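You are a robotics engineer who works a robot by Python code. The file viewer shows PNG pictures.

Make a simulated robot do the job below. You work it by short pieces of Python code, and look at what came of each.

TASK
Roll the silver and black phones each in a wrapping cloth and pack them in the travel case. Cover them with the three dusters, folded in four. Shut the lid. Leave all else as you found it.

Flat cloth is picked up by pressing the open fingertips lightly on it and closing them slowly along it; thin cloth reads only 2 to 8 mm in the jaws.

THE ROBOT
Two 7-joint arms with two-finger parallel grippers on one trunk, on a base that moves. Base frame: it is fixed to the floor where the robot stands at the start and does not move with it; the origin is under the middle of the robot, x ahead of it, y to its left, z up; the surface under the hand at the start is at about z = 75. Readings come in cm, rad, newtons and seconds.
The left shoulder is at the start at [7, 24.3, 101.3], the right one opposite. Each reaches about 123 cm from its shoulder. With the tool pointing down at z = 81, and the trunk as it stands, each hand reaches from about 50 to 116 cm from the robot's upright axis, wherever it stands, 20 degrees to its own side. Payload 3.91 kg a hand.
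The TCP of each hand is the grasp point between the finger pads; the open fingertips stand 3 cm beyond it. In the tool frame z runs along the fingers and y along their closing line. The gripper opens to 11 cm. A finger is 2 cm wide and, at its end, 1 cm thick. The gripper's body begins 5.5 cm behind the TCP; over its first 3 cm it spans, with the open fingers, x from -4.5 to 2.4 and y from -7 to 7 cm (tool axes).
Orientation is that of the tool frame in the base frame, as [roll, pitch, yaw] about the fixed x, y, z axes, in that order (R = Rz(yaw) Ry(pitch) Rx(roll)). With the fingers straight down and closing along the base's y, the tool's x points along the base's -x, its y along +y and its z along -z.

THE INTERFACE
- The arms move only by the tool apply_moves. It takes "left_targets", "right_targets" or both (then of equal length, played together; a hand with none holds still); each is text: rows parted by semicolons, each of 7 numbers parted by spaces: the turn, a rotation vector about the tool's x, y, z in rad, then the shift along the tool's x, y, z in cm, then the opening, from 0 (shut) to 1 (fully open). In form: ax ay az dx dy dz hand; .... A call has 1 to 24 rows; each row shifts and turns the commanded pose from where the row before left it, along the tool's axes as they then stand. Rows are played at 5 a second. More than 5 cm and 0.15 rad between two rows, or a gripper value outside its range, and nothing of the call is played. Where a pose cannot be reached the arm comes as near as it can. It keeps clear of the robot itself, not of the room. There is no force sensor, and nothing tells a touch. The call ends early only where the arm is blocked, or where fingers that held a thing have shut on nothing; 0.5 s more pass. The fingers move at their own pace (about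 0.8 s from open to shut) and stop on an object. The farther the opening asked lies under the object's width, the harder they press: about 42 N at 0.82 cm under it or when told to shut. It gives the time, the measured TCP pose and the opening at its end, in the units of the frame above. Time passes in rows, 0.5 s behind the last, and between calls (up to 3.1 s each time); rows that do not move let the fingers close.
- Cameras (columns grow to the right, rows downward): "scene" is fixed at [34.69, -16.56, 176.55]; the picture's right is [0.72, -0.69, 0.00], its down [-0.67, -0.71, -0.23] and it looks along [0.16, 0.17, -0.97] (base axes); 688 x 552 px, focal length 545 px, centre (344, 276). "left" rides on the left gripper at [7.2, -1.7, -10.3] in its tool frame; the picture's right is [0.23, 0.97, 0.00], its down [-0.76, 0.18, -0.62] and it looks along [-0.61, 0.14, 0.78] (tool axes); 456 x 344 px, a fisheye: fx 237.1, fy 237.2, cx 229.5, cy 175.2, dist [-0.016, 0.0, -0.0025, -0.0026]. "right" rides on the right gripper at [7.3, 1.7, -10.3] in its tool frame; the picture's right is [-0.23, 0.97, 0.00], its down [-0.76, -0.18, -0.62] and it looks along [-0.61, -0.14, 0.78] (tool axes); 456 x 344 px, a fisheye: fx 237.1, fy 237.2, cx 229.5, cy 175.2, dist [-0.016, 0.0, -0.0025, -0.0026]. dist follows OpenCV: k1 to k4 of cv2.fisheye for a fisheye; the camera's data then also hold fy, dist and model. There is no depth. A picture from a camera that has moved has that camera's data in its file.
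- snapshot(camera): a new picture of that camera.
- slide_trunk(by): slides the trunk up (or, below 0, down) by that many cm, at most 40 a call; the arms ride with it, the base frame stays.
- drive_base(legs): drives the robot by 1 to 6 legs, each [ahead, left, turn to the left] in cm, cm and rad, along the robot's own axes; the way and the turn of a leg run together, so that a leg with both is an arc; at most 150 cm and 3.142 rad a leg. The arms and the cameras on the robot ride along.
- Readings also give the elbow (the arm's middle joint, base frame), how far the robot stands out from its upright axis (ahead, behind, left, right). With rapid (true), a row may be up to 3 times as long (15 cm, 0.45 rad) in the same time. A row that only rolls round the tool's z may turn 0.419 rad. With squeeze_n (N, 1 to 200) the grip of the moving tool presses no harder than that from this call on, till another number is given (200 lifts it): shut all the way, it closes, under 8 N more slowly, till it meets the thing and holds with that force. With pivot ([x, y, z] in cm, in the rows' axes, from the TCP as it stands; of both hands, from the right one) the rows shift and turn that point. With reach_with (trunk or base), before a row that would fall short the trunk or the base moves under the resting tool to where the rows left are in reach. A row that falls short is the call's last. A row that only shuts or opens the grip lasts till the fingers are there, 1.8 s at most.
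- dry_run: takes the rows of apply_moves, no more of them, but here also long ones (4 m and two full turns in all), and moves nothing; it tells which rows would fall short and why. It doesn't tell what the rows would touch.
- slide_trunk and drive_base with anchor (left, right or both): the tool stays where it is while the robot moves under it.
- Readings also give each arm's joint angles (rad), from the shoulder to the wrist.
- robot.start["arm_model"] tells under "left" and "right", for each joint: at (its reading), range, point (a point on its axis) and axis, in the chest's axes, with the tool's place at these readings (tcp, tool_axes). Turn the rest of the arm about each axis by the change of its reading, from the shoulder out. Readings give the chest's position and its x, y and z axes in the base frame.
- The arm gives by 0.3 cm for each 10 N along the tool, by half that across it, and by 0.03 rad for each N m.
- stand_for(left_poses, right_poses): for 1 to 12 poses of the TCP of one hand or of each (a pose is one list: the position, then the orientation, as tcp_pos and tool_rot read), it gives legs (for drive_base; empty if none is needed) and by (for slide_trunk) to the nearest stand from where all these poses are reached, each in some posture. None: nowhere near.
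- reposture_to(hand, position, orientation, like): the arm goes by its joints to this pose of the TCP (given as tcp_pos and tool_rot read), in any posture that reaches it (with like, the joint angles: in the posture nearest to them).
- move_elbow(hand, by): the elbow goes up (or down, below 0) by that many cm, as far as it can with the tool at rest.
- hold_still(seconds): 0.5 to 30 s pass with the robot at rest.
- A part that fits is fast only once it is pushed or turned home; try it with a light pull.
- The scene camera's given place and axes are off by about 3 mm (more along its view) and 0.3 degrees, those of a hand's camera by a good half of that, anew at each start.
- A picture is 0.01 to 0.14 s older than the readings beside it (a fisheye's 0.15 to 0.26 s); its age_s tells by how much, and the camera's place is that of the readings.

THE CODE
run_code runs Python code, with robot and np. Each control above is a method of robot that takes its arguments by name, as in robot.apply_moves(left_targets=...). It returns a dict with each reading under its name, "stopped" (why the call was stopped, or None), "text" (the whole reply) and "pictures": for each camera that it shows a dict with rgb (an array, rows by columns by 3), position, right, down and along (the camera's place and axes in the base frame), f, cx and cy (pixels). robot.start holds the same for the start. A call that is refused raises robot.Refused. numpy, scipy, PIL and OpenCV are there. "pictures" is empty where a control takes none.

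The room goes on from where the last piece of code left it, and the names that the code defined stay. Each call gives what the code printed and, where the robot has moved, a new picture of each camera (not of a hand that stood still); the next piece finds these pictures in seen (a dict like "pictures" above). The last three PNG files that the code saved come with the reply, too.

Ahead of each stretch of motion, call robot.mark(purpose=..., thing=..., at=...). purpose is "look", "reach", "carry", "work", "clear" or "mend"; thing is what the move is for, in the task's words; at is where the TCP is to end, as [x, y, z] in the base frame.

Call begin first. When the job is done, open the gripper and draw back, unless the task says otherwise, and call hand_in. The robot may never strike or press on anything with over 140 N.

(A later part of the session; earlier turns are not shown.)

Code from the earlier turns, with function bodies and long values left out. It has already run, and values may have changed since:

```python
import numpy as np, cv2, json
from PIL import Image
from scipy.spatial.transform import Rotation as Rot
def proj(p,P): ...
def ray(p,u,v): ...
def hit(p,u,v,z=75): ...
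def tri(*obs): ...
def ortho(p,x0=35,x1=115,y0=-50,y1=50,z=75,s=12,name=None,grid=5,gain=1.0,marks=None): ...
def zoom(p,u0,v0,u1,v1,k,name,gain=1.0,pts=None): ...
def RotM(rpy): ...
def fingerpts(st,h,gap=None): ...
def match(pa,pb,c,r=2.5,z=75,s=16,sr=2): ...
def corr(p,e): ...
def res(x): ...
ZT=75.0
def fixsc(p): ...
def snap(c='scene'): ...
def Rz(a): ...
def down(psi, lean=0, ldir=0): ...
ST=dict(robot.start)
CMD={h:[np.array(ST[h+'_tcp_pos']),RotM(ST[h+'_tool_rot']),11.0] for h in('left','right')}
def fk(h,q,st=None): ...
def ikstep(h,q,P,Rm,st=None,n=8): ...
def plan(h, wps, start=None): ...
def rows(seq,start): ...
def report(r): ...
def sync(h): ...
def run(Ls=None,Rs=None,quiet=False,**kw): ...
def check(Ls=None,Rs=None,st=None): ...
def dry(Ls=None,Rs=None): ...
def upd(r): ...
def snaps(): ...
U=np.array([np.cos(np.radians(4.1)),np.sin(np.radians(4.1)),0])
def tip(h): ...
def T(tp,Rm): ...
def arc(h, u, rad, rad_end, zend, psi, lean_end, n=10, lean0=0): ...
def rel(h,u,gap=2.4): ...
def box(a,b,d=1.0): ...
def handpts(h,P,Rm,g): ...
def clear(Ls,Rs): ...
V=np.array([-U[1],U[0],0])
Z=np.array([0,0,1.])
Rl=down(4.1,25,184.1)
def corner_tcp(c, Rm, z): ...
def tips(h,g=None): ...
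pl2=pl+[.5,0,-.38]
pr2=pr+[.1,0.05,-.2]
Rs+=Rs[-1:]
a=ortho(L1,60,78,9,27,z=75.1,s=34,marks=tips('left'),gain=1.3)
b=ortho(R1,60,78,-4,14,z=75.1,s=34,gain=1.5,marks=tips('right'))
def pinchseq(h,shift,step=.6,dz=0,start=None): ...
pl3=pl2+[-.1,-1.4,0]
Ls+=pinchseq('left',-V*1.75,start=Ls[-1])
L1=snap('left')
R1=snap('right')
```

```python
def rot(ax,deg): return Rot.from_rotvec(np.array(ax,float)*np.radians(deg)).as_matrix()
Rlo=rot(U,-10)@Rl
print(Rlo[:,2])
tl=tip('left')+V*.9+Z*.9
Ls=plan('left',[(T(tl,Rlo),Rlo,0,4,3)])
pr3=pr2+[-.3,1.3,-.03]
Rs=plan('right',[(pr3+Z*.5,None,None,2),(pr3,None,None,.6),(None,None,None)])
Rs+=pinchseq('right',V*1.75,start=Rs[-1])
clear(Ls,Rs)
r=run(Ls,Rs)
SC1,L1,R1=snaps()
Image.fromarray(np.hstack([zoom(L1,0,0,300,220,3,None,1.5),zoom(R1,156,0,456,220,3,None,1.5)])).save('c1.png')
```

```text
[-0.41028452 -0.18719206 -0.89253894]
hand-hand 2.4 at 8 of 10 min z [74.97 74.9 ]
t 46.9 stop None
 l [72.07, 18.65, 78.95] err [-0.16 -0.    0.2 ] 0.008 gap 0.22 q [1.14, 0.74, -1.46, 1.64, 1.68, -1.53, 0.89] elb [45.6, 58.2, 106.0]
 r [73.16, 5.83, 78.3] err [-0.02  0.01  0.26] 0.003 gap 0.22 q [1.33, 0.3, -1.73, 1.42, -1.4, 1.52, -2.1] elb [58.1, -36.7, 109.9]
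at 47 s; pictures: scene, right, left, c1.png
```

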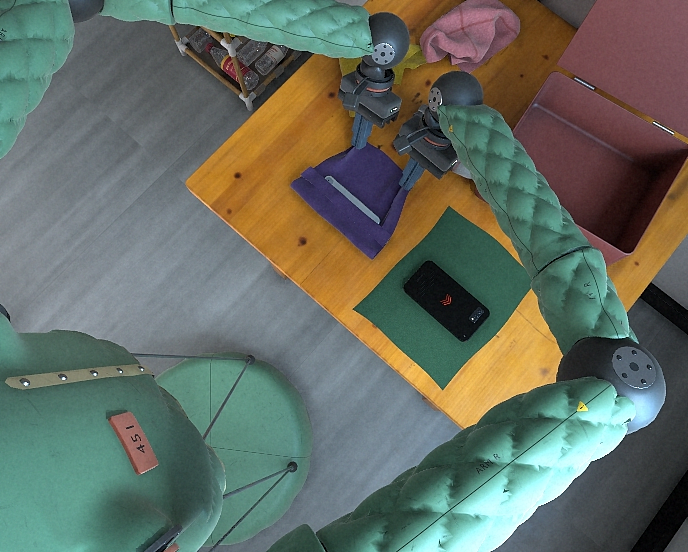

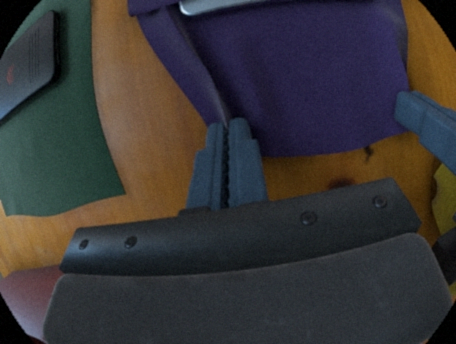

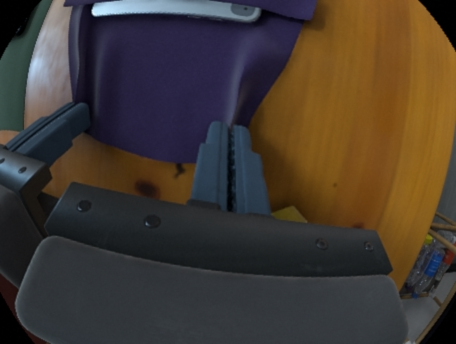

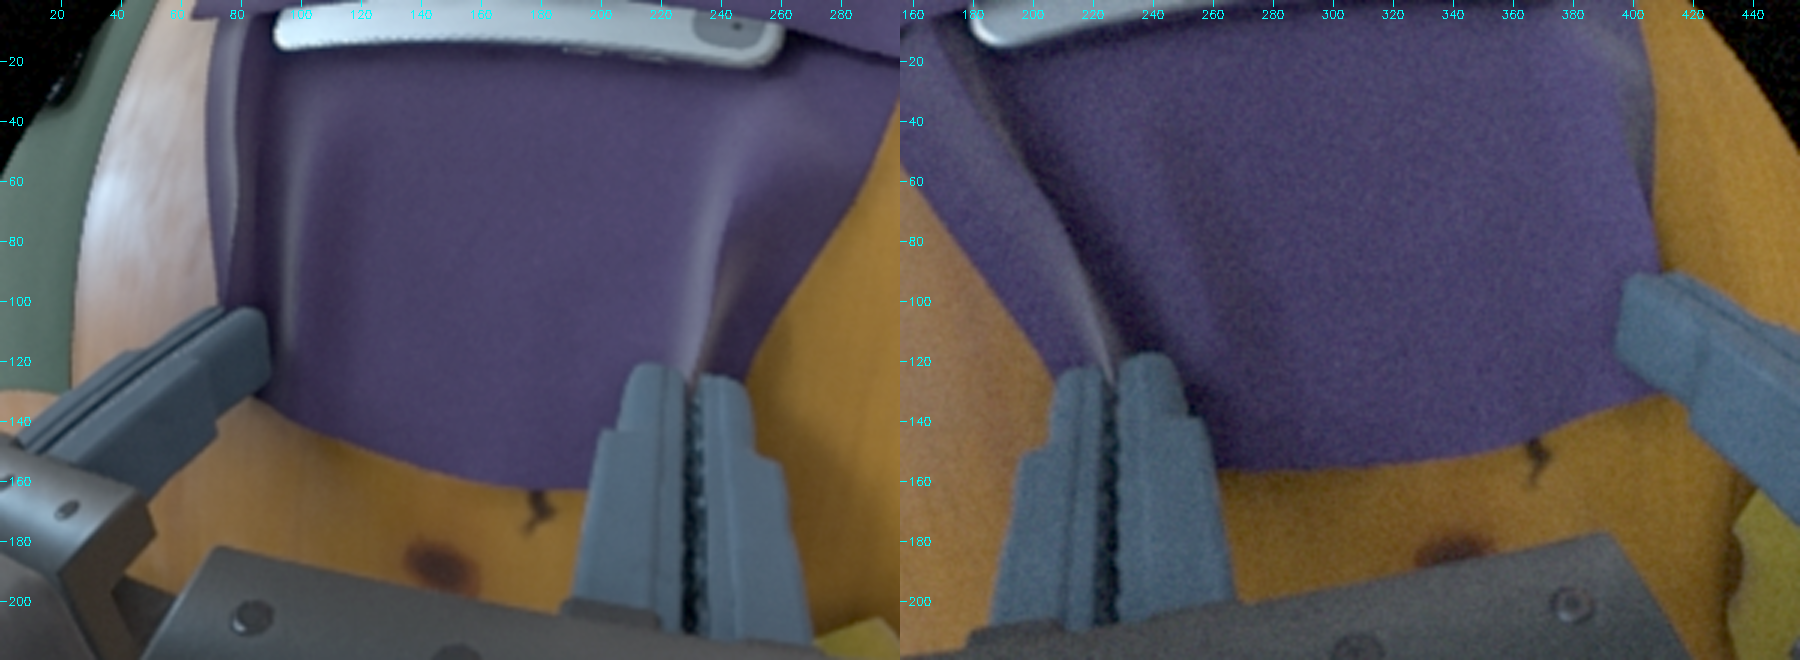

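```python
robot.mark(purpose='work',thing='roll the silver phone in the purple wrapping cloth',at=[52.5,17,79.7])
def arc2(h,c,u,rad_end,zend,turn,n=14,side=0,bulge=0,t0f=.1):
    # swing the fingertip about the line through c (normal to u) to c+u*rad_end, turning the hand by 'turn' deg about that line
    t0=tip(h);R0_=CMD[h][1];v=np.array([-u[1],u[0],0]);c=np.array(c,float);c=c+v*((t0-c)@v)
    a=(t0-c)@u;b=t0[2]-c[2];r0=np.hypot(a,b);p0=np.arctan2(b,a)%(2*np.pi)
    pe=np.arctan2(zend-c[2],rad_end);re=np.hypot(zend-c[2],rad_end);out=[]
    for i in range(1,n+1):
        t=i/n;ph=p0+(pe-p0)*t;rr=r0+(re-r0)*t+bulge*np.sin(np.pi*t)
        Rm=rot(v,turn*np.clip((t-t0f)/(1-t0f),0,1))@R0_
        out.append((T(c+u*rr*np.cos(ph)+Z*rr*np.sin(ph)+v*side*t,Rm),Rm,0))
    return out
c=[63.0,10.5,75.5]
Ls=arc2('left',c,-U,7.6,78.2,85,side=.5,bulge=-.2);Rs=arc2('right',c,-U,7.7,78.2,85,side=.9,bulge=-.2)
print(Ls[-1][0],Ls[-1][1][:,2],Rs[-1][0])
clear(Ls,Rs);check(Ls,Rs);dry(Ls,Rs)
```

```text
[52.37064358 16.72717009 79.6963999 ] [ 0.86137988 -0.09603802 -0.49879997] [53.17809194  3.48849697 79.7       ]
hand-hand 2.3 at 0 of 14 min z [75.62 75.64]
left 14 margin [1.79 1.14 0.87 0.08 1.16 0.46 1.35] end [ 0.82  0.98 -1.7   2.4  -0.35 -1.35  1.65] elbow [ 31.  67. 100.]
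right 14 margin [ 1.49  0.7   0.37  0.25 -0.26  0.25  0.89] end [ 1.34  0.33 -2.19  2.24 -3.12  1.75 -1.02] elbow [ 58. -39. 109.]
every row is in reach
at 47 s; pictures: scene
```

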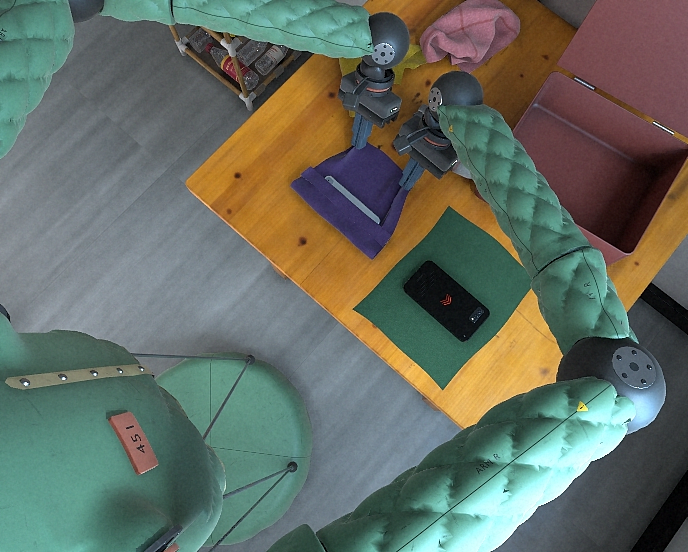

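```python
r=run(Ls,Rs,squeeze_n=10)
SC1,L1,R1=snaps()
zoom(SC1,250,130,420,320,6,'c1.png',1.5)
```

```text
t 50.4 stop None
 l [52.23, 16.73, 79.93] err [-0.14  0.    0.23] 0.005 gap 0.26 q [0.81, 0.98, -1.69, 2.41, -0.36, -1.37, 1.65] elb [30.8, 67.0, 100.1]
 r [53.12, 3.48, 79.74] err [-0.06 -0.01  0.04] 0.006 gap 0.26 q [1.66, 0.01, -2.51, 2.25, -2.86, 1.7, -0.53] elb [61.1, -22.7, 125.1]
at 51 s; pictures: scene, right, left, c1.png
```

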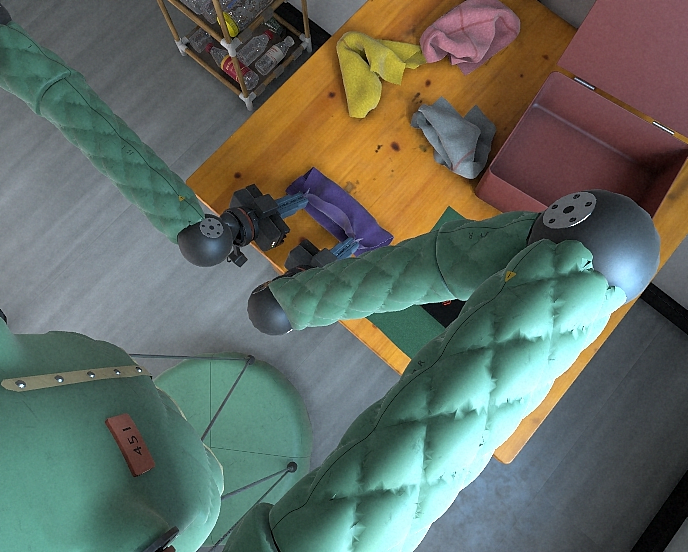

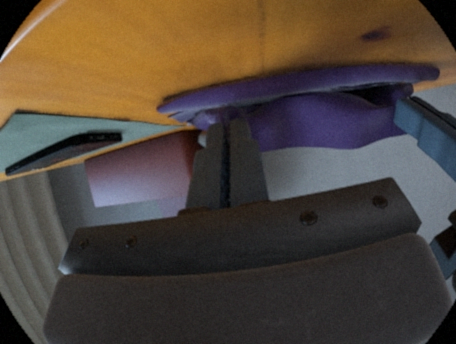

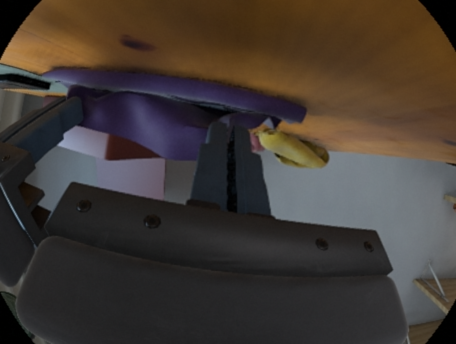

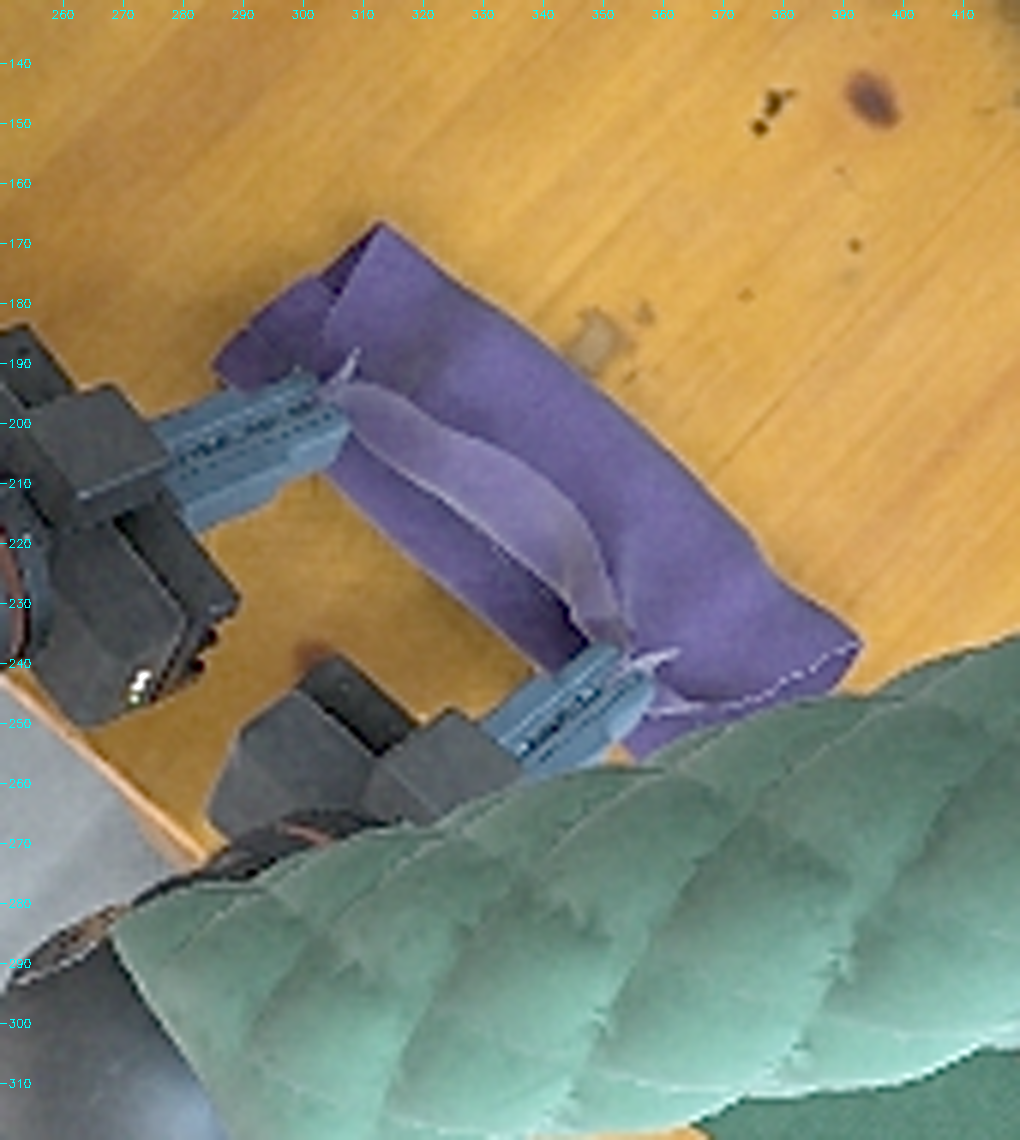

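```python
ortho(SC1,46,70,-6,26,z=76.2,s=32,name='o1.png',gain=1.3)
a=cv2.rotate(zoom(L1,20,40,340,200,4,None,1.7),cv2.ROTATE_180);b=cv2.rotate(zoom(R1,136,40,456,200,4,None,1.7),cv2.ROTATE_180)
Image.fromarray(np.vstack([a,b])).save('c1.png')
```

```text
at 51 s; pictures: o1.png, c1.png
```

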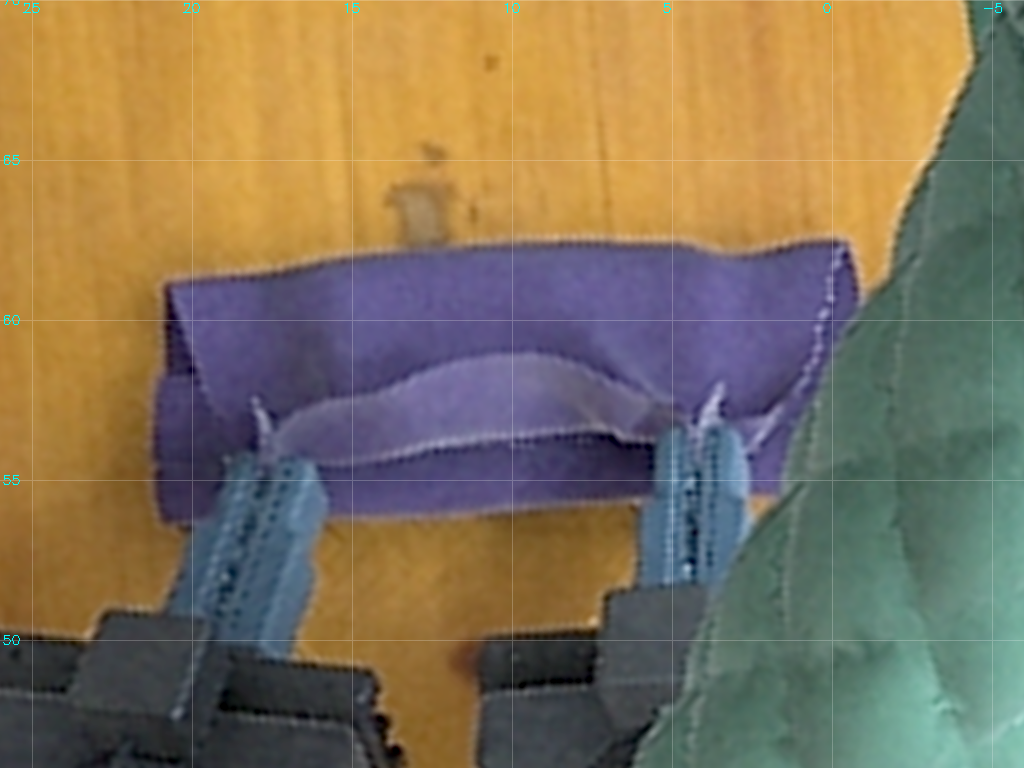

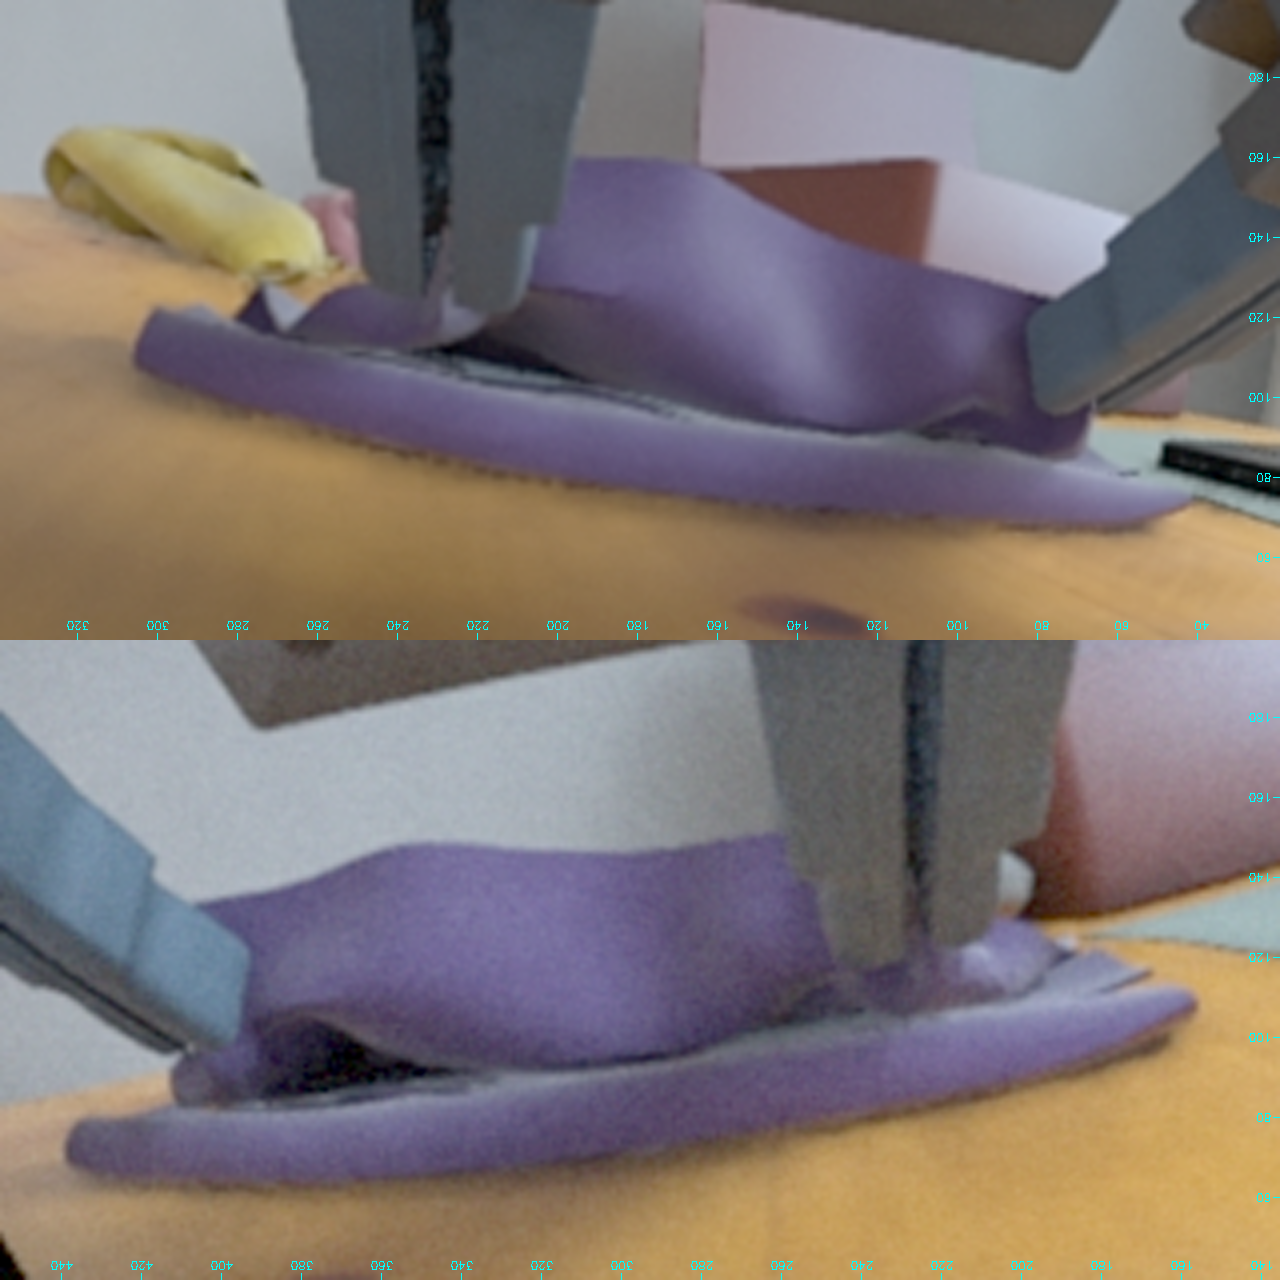

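```python
Ra=rot(Z,-12)@CMD['left'][1];Rb=rot(Z,16)@CMD['right'][1]
Ls=plan('left',[(T(tip('left')+V*1.0-U*.9-Z*.3,Ra),Ra,0,1,4)])
Rs=plan('right',[(T(tip('right')-V*1.0-U*.9-Z*.2,Rb),Rb,0,1,4)])
clear(Ls,Rs);dry(Ls,Rs)
r=run(Ls,Rs)
SC1,L1,R1=snaps()
ortho(SC1,46,70,-6,26,z=76.2,s=32,name='o1.png',gain=1.3)
a=cv2.rotate(zoom(L1,20,40,340,200,4,None,1.7),cv2.ROTATE_180);b=cv2.rotate(zoom(R1,136,40,456,200,4,None,1.7),cv2.ROTATE_180)
Image.fromarray(np.vstack([a,b])).save('c1.png')
```

```text
hand-hand 3.9 at 0 of 4 min z [75.32 75.44]
right hand would fall short: row 2, 3, 4 (row 2: joint 3, 5 at its end (1 is at the shoulder); short by 0.5 cm and 0.07 rad; another posture of the arm reaches the last pose; with reach_with the robot looks for a place from which the rows are in reach)
t: 51.5
left_tcp_pos: [51.76, 17.54, 79.76]
left_tool_rot: [-3.112, 1.051, 2.958]
left_finger_gap: 0.26
left_joint angles: [0.826, 1.037, -1.719, 2.416, -0.38, -1.227, 1.621]
left_elbow: [29.2, 68.9, 102.2]
right_tcp_pos: [53.0, 3.38, 79.75]
right_tool_rot: [-3.133, 1.044, -3.02]
right_finger_gap: 0.26
right_joint angles: [1.703, -0.038, -2.56, 2.258, -2.861, 1.653, -0.483]
right_elbow: [60.9, -20.1, 127.5]
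right hand out of reach, approached as far as the arm can: row 2 (row 2: joint 3, 5 at its end (1 is at the shoulder); short by 0.5 cm and 0.07 rad)
left joints allow a turn about the tool's z of: [5.061, -3.142]
right joints allow a turn about the tool's z of: [3.491, -2.443]
trunk travel left (down, up): [-67.8, 26.2]
robot x, y, heading: [0.06, 0.01, -0.001]
stands out: [71.0, 27.0, 77.0, 31.0]
chest position: [0.92, 0.42, 123.32]
chest axes: [[1.0, -0.0002, -0.0075], [0.0002, 1.0, -0.0034], [0.0075, 0.0034, 1.0]]
t 51.5 stop None
 l [51.76, 17.54, 79.76] err [ 0.24 -0.65  0.36] 0.103 gap 0.26 q [0.83, 1.04, -1.72, 2.42, -0.38, -1.23, 1.62] elb [29.2, 68.9, 102.2]
 r [53.0, 3.38, 79.75] err [0.5  1.66 0.25] 0.237 gap 0.26 q [1.7, -0.04, -2.56, 2.26, -2.86, 1.65, -0.48] elb [60.9, -20.1, 127.5]
Traceback (most recent call last):
  File "code30", line 6, in <module>
    r=run(Ls,Rs)
  File "code6", line 76, in run
    raise RuntimeError('stopped')
RuntimeError: stopped
at 52 s; pictures: scene, right, left
```

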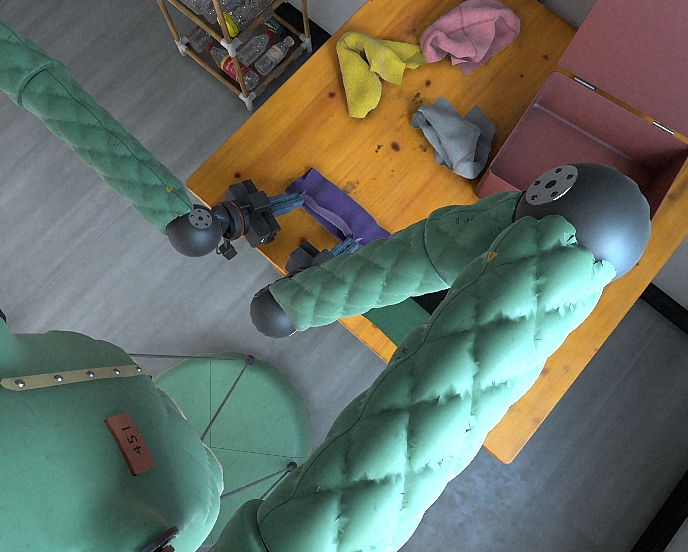

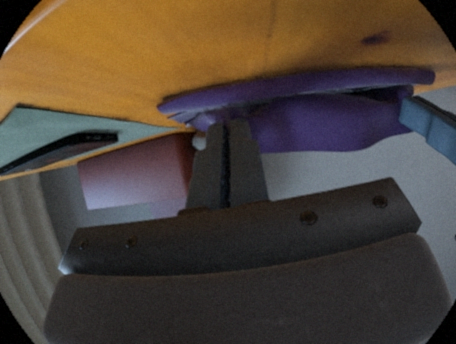

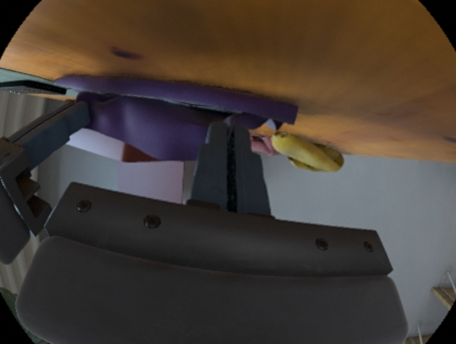

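```python
def dry(Ls=None,Rs=None):
    n=max(len(Ls or []),len(Rs or []));idx=np.unique(np.linspace(0,n-1,min(n,24)).round().astype(int));a={}
    for h,s in(('left',Ls),('right',Rs)):
        if s: s=list(s)+[s[-1]]*(n-len(s));a[h+'_targets']=rows([s[i] for i in idx],CMD[h])
    t=robot.dry_run(**a)['text'];print(t);return t.startswith('every row')
CMD['left'][2]=0;CMD['right'][2]=0
Ra=rot(Z,-6)@CMD['left'][1];Rb=rot(V,5)@CMD['right'][1]
print(Rb[:,2])
Ls=plan('left',[(T(tip('left')+V*.7-U*.5-Z*.2,Ra),Ra,0,1,3)])
Rs=plan('right',[(T(tip('right')-V*1.0-U*.8-Z*.2,Rb),Rb,0,1,3)])
clear(Ls,Rs)
def look_roll(h='both'):
    global SC1,L1,R1
    SC1,L1,R1=snaps()
    a=cv2.rotate(zoom(L1,20,40,340,200,4,None,1.7),cv2.ROTATE_180);b=cv2.rotate(zoom(R1,136,40,456,200,4,None,1.7),cv2.ROTATE_180)
    Image.fromarray(np.vstack([a,b])).save('c1.png')
if dry(Ls,Rs):
    r=run(Ls,Rs);look_roll()
    ortho(SC1,46,70,-6,26,z=76.2,s=32,name='o1.png',gain=1.3)
```

```text
[ 0.81206686  0.09294778 -0.57611468]
hand-hand 5.0 at 0 of 3 min z [75.45 76.1 ]
every row is in reach
t 52.9 stop None
 l [51.27, 18.15, 79.56] err [-0.01 -0.32  0.  ] 0.011 gap 0.29 q [0.84, 1.09, -1.74, 2.42, -0.4, -1.07, 1.6] elb [27.5, 70.6, 104.1]
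 r [52.3, 2.56, 79.79] err [-0.11  0.22  0.02] 0.011 gap 0.26 q [1.72, -0.0, -2.55, 2.29, -2.84, 1.57, -0.5] elb [60.9, -21.9, 128.6]
at 53 s; pictures: scene, right, left, c1.png, o1.png
```

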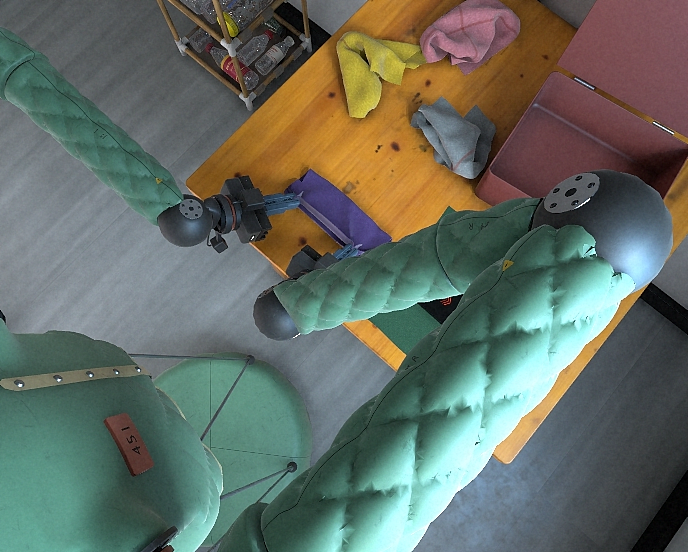

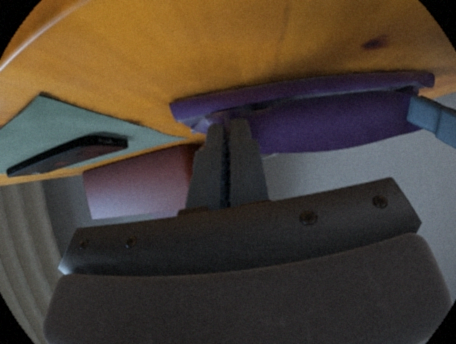

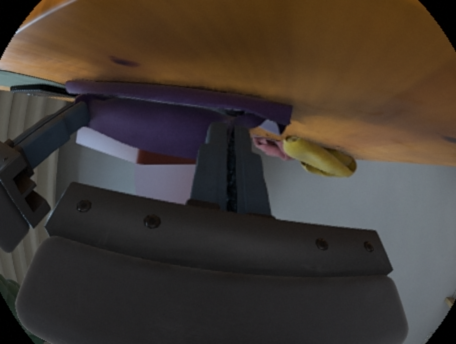

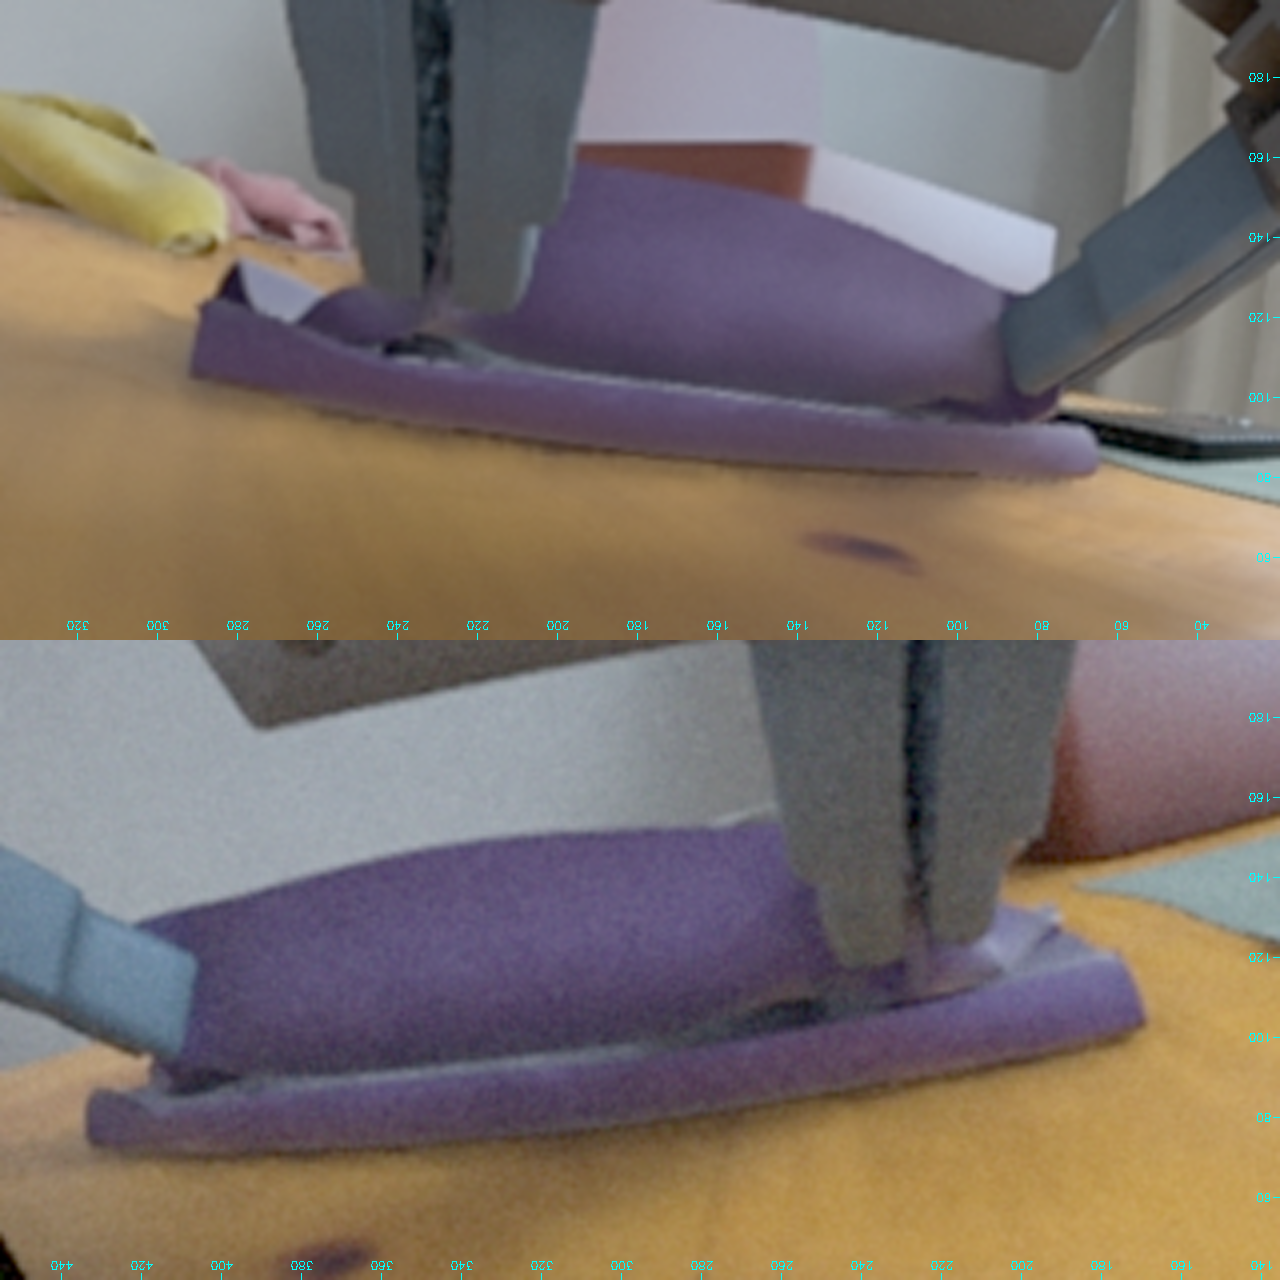

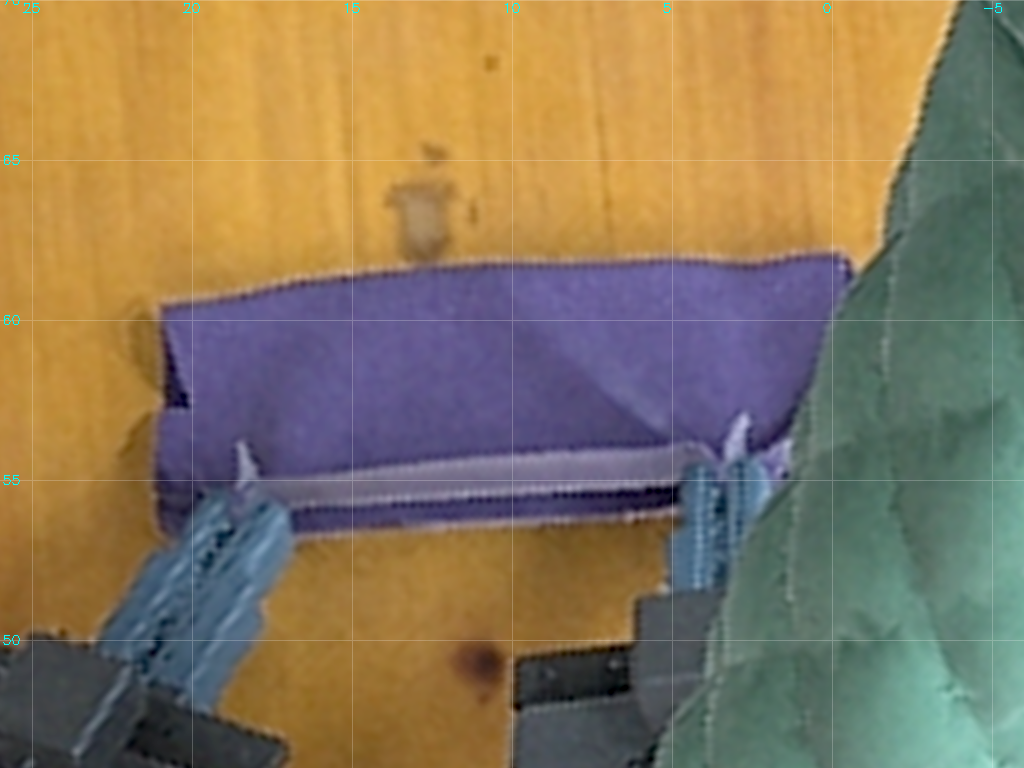

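```python
def edge_x(y): return 40.2+(36-y)*0.0925   # front edge of the table
def tableclear(h,seq):
    m=99
    for s in seq:
        P=handpts(h,*s);dx=edge_x(P[:,1])-P[:,0];dz=P[:,2]-ZT
        d=np.where(dx>0,np.hypot(dx,np.maximum(dz,0)),dz);m=min(m,d.min())
    return round(m,2)
for dx,al,ar in[(3.5,25,0),(3.5,25,8),(4,28,15)]:
    Ra=rot(V,-al)@CMD['left'][1];Rb=rot(V,-ar)@CMD['right'][1]
    Ls=plan('left',[(T(tip('left')-V*.3-U*dx*.6,CMD['left'][1]),None,0,1.5),(T(tip('left')-V*.3-U*dx+Z*.4,Ra),Ra,0,1.5,4)])
    Rs=plan('right',[(T(tip('right')+V*.1-U*dx*.6,CMD['right'][1]),None,0,1.5),(T(tip('right')+V*.1-U*dx+Z*.2,Rb),Rb,0,1.5,4)])
    print(dx,al,ar,Ra[:,2].round(2),tableclear('left',Ls),tableclear('right',Rs));dry(Ls,Rs)
```

```text
3.5 25 0 [ 0.96 -0.27 -0.11] 1.82 2.22
every row is in reach
3.5 25 8 [ 0.96 -0.27 -0.11] 1.82 2.22
every row is in reach
4 28 15 [ 0.96 -0.27 -0.06] 1.56 2.22
right hand would fall short: row 4, 5, 6 (row 4: joint 3, 5 at its end (1 is at the shoulder); short by 0.5 cm and 0.052 rad; another posture of the arm reaches the last pose; with reach_with the robot looks for a place from which the rows are in reach)
at 53 s; pictures: scene
```

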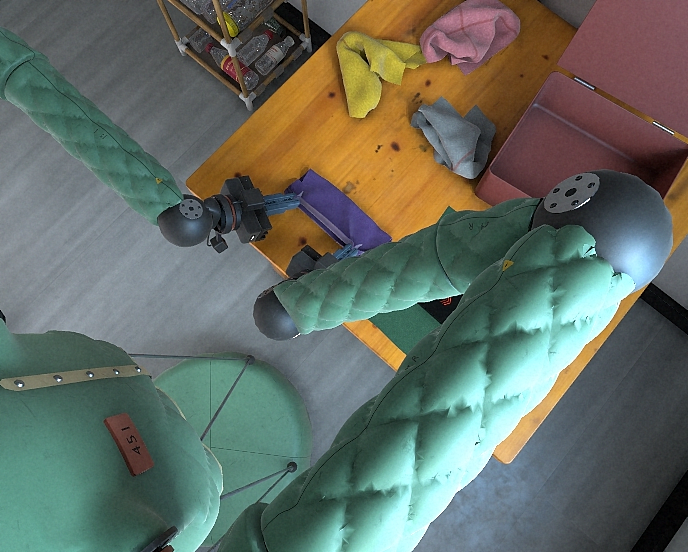

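```python
dx,al,ar=3.3,25,8
Ra=rot(V,-al)@CMD['left'][1];Rb=rot(V,-ar)@CMD['right'][1]
Ls=plan('left',[(T(tip('left')-V*.3-U*dx*.6,CMD['left'][1]),None,0,1.5),(T(tip('left')-V*.3-U*dx+Z*.4,Ra),Ra,0,1.5,4)])
Rs=plan('right',[(T(tip('right')+V*.1-U*dx*.6,CMD['right'][1]),None,0,1.5),(T(tip('right')+V*.1-U*dx+Z*.2,Rb),Rb,0,1.5,4)])
r=run(Ls,Rs);look_roll()
ortho(SC1,42,66,-6,26,z=76.2,s=32,name='o1.png',gain=1.3)
```

```text
t 54.4 stop None
 l [48.11, 17.8, 79.02] err [ 0.5  -0.1   0.22] 0.115 gap 0.26 q [0.7, 1.06, -1.77, 2.38, -0.9, -1.2, 1.68] elb [25.4, 69.7, 100.1]
 r [49.49, 2.44, 79.7] err [0.59 0.26 0.09] 0.063 gap 0.26 q [1.67, -0.04, -2.56, 2.31, -2.86, 1.72, -0.47] elb [61.0, -19.9, 125.7]
at 54 s; pictures: scene, right, left, c1.png, o1.png
```

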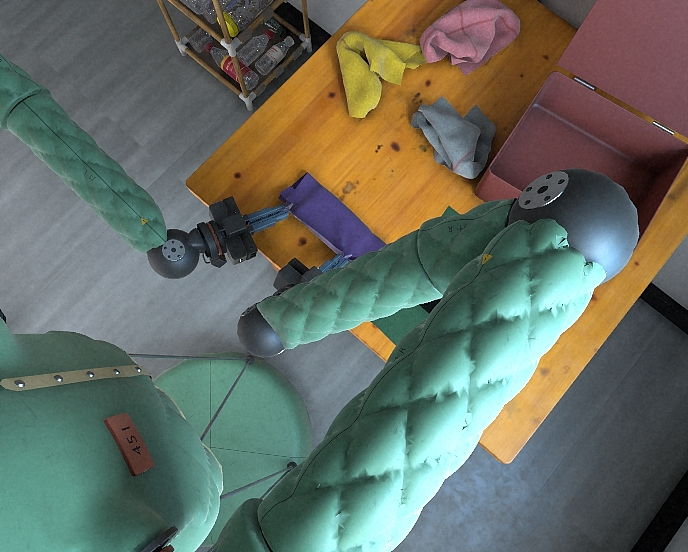

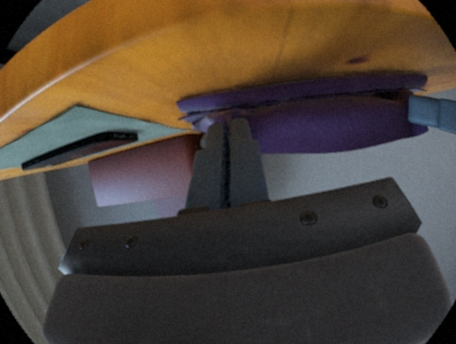

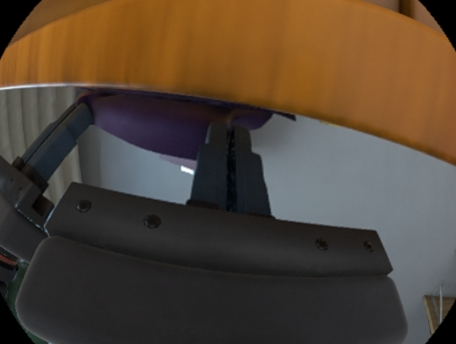

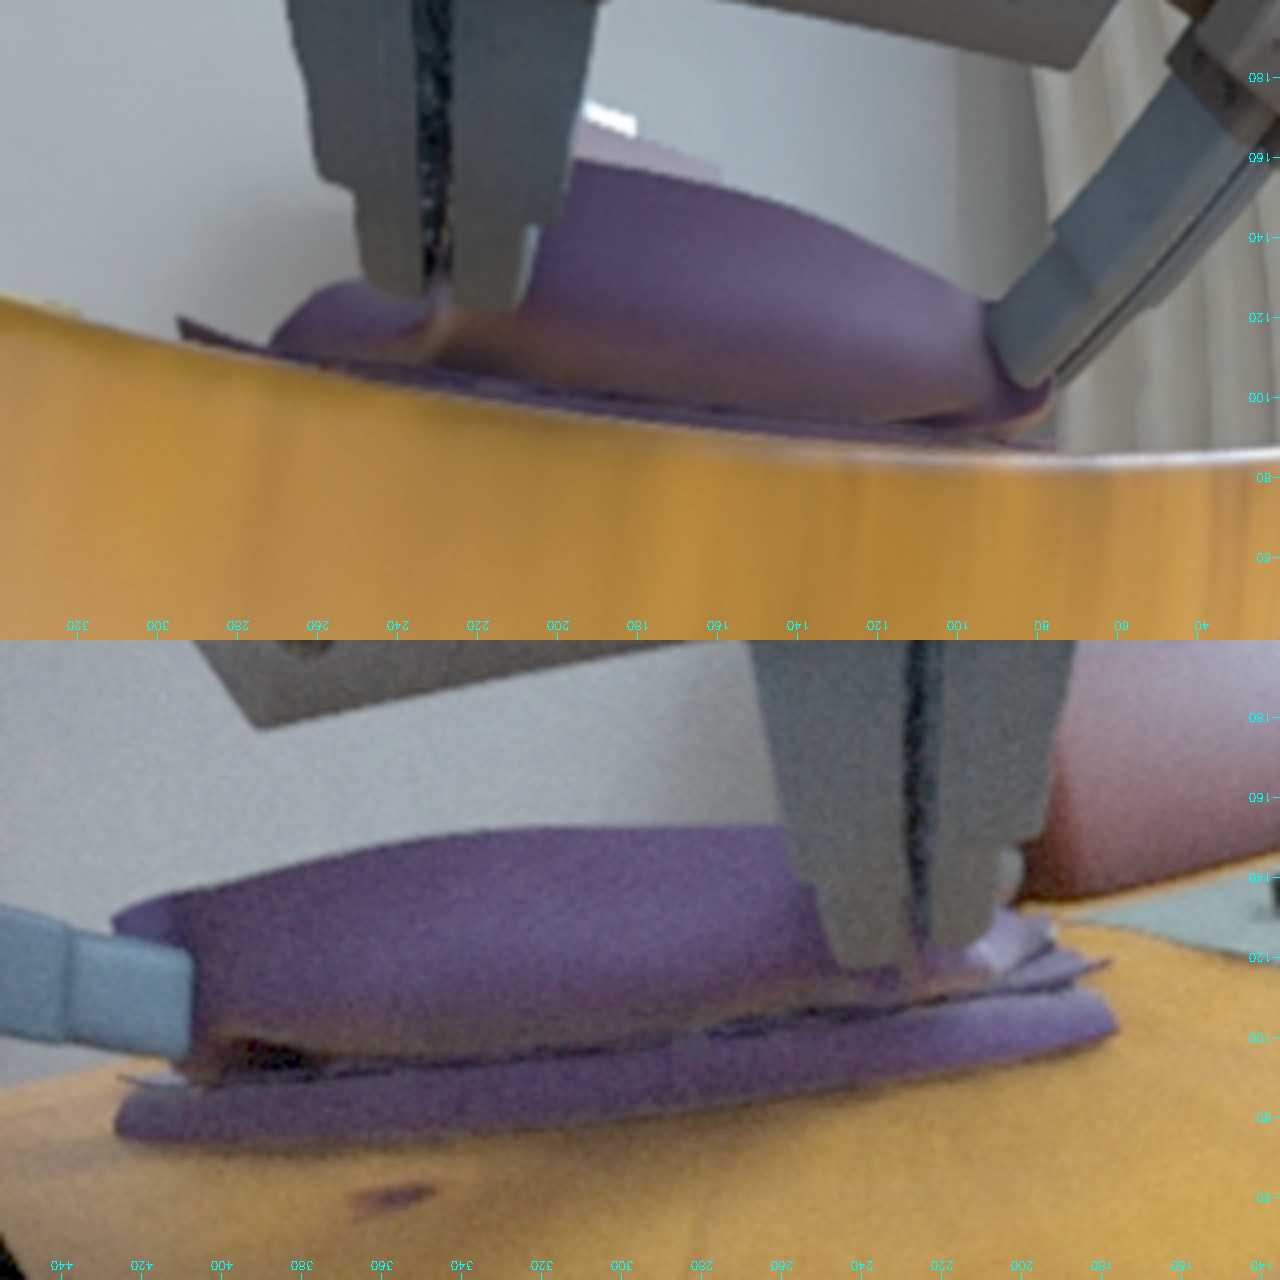

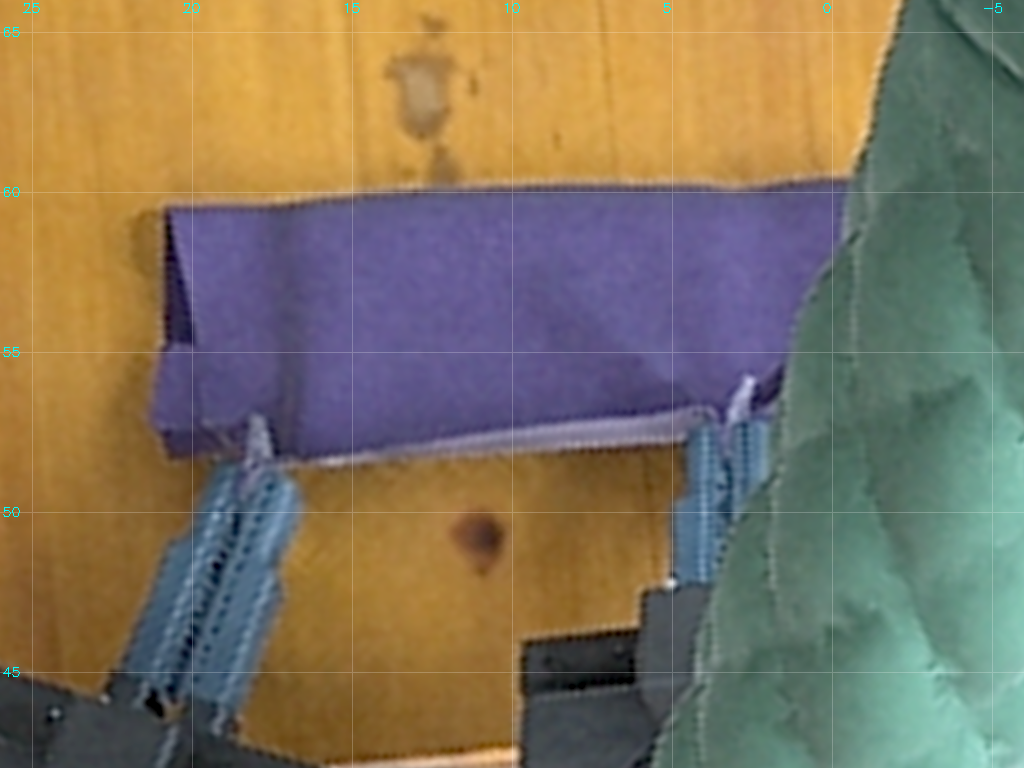

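```python
print(r['text'])
sync('left');sync('right')
_run=run
def run(Ls=None,Rs=None,quiet=False,**kw):
    n=max(len(Ls or []),len(Rs or []));S={}
    for h,s in(('left',Ls),('right',Rs)):
        if s: S[h]=list(s)+[s[-1]]*(n-len(s))
    k=int(np.ceil(n/24));m=int(np.ceil(n/k))
    for i in range(0,n,m):
        a={h+'_targets':rows(s[i:i+m],CMD[h]) for h,s in S.items()}
        r=robot.apply_moves(**a,**kw);ST.update({x:y for x,y in r.items() if x!='pictures'})
        for h,s in S.items(): CMD[h]=list(s[i:i+m][-1])
        bad=r['stopped'] or 'out of reach' in r['text'] or any(np.linalg.norm(np.array(r[h+'_tcp_pos'])-CMD[h][0])>1.5 for h in S)
        if bad:
            print(r['text']);report(r)
            for h in S: sync(h)
            raise RuntimeError('stopped')
    if not quiet: report(r)
    return r
robot.mark(purpose='clear',thing='purple wrapping cloth',at=[46,1.5,82])
Rb=rot(V,10)@CMD['right'][1]
Rs=plan('right',[(None,None,1.8),(T(tip('right')-U*2.5-V*.3,CMD['right'][1])+Z*.4,None,None,1.5)])
if dry(None,Rs):
    r=run(None,Rs);look_roll();ortho(SC1,42,66,-6,26,z=76.2,s=32,name='o1.png',gain=1.3)
```

```text
t: 54.4
left_tcp_pos: [48.11, 17.8, 79.02]
left_tool_rot: [2.705, 1.33, 2.414]
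left_finger_gap: 0.26
left_joint angles: [0.696, 1.061, -1.77, 2.379, -0.904, -1.201, 1.677]
left_elbow: [25.4, 69.7, 100.1]
right_tcp_pos: [49.49, 2.44, 79.7]
right_tool_rot: [-3.131, 1.033, -3.018]
right_finger_gap: 0.26
right_joint angles: [1.674, -0.042, -2.56, 2.313, -2.864, 1.724, -0.469]
right_elbow: [61.0, -19.9, 125.7]
right hand out of reach, approached as far as the arm can: row 5 (row 5: joint 3, 5 at its end (1 is at the shoulder); short by 0.3 cm and 0.035 rad)
left joints allow a turn about the tool's z of: [4.887, -1.396]
right joints allow a turn about the tool's z of: [3.491, -2.443]
trunk travel left (down, up): [-67.8, 26.2]
robot x, y, heading: [0.06, 0.01, -0.001]
stands out: [71.0, 27.0, 78.0, 31.0]
chest position: [0.89, 0.42, 123.19]
chest axes: [[1.0, 0.0, -0.0073], [0.0, 1.0, -0.0034], [0.0073, 0.0034, 1.0]]
every row is in reach
t 55.6 stop None
 l [48.09, 17.91, 79.02] err [-0.02  0.11  0.  ] 0.004 gap 0.26 q [0.7, 1.06, -1.77, 2.38, -0.9, -1.21, 1.68] elb [25.3, 69.7, 100.1]
 r [46.99, 1.85, 80.18] err [-0.03 -0.11  0.08] 0.002 gap 1.76 q [1.66, -0.05, -2.56, 2.35, -2.86, 1.78, -0.45] elb [61.0, -19.4, 124.8]
at 56 s; pictures: scene, right, c1.png, o1.png
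```

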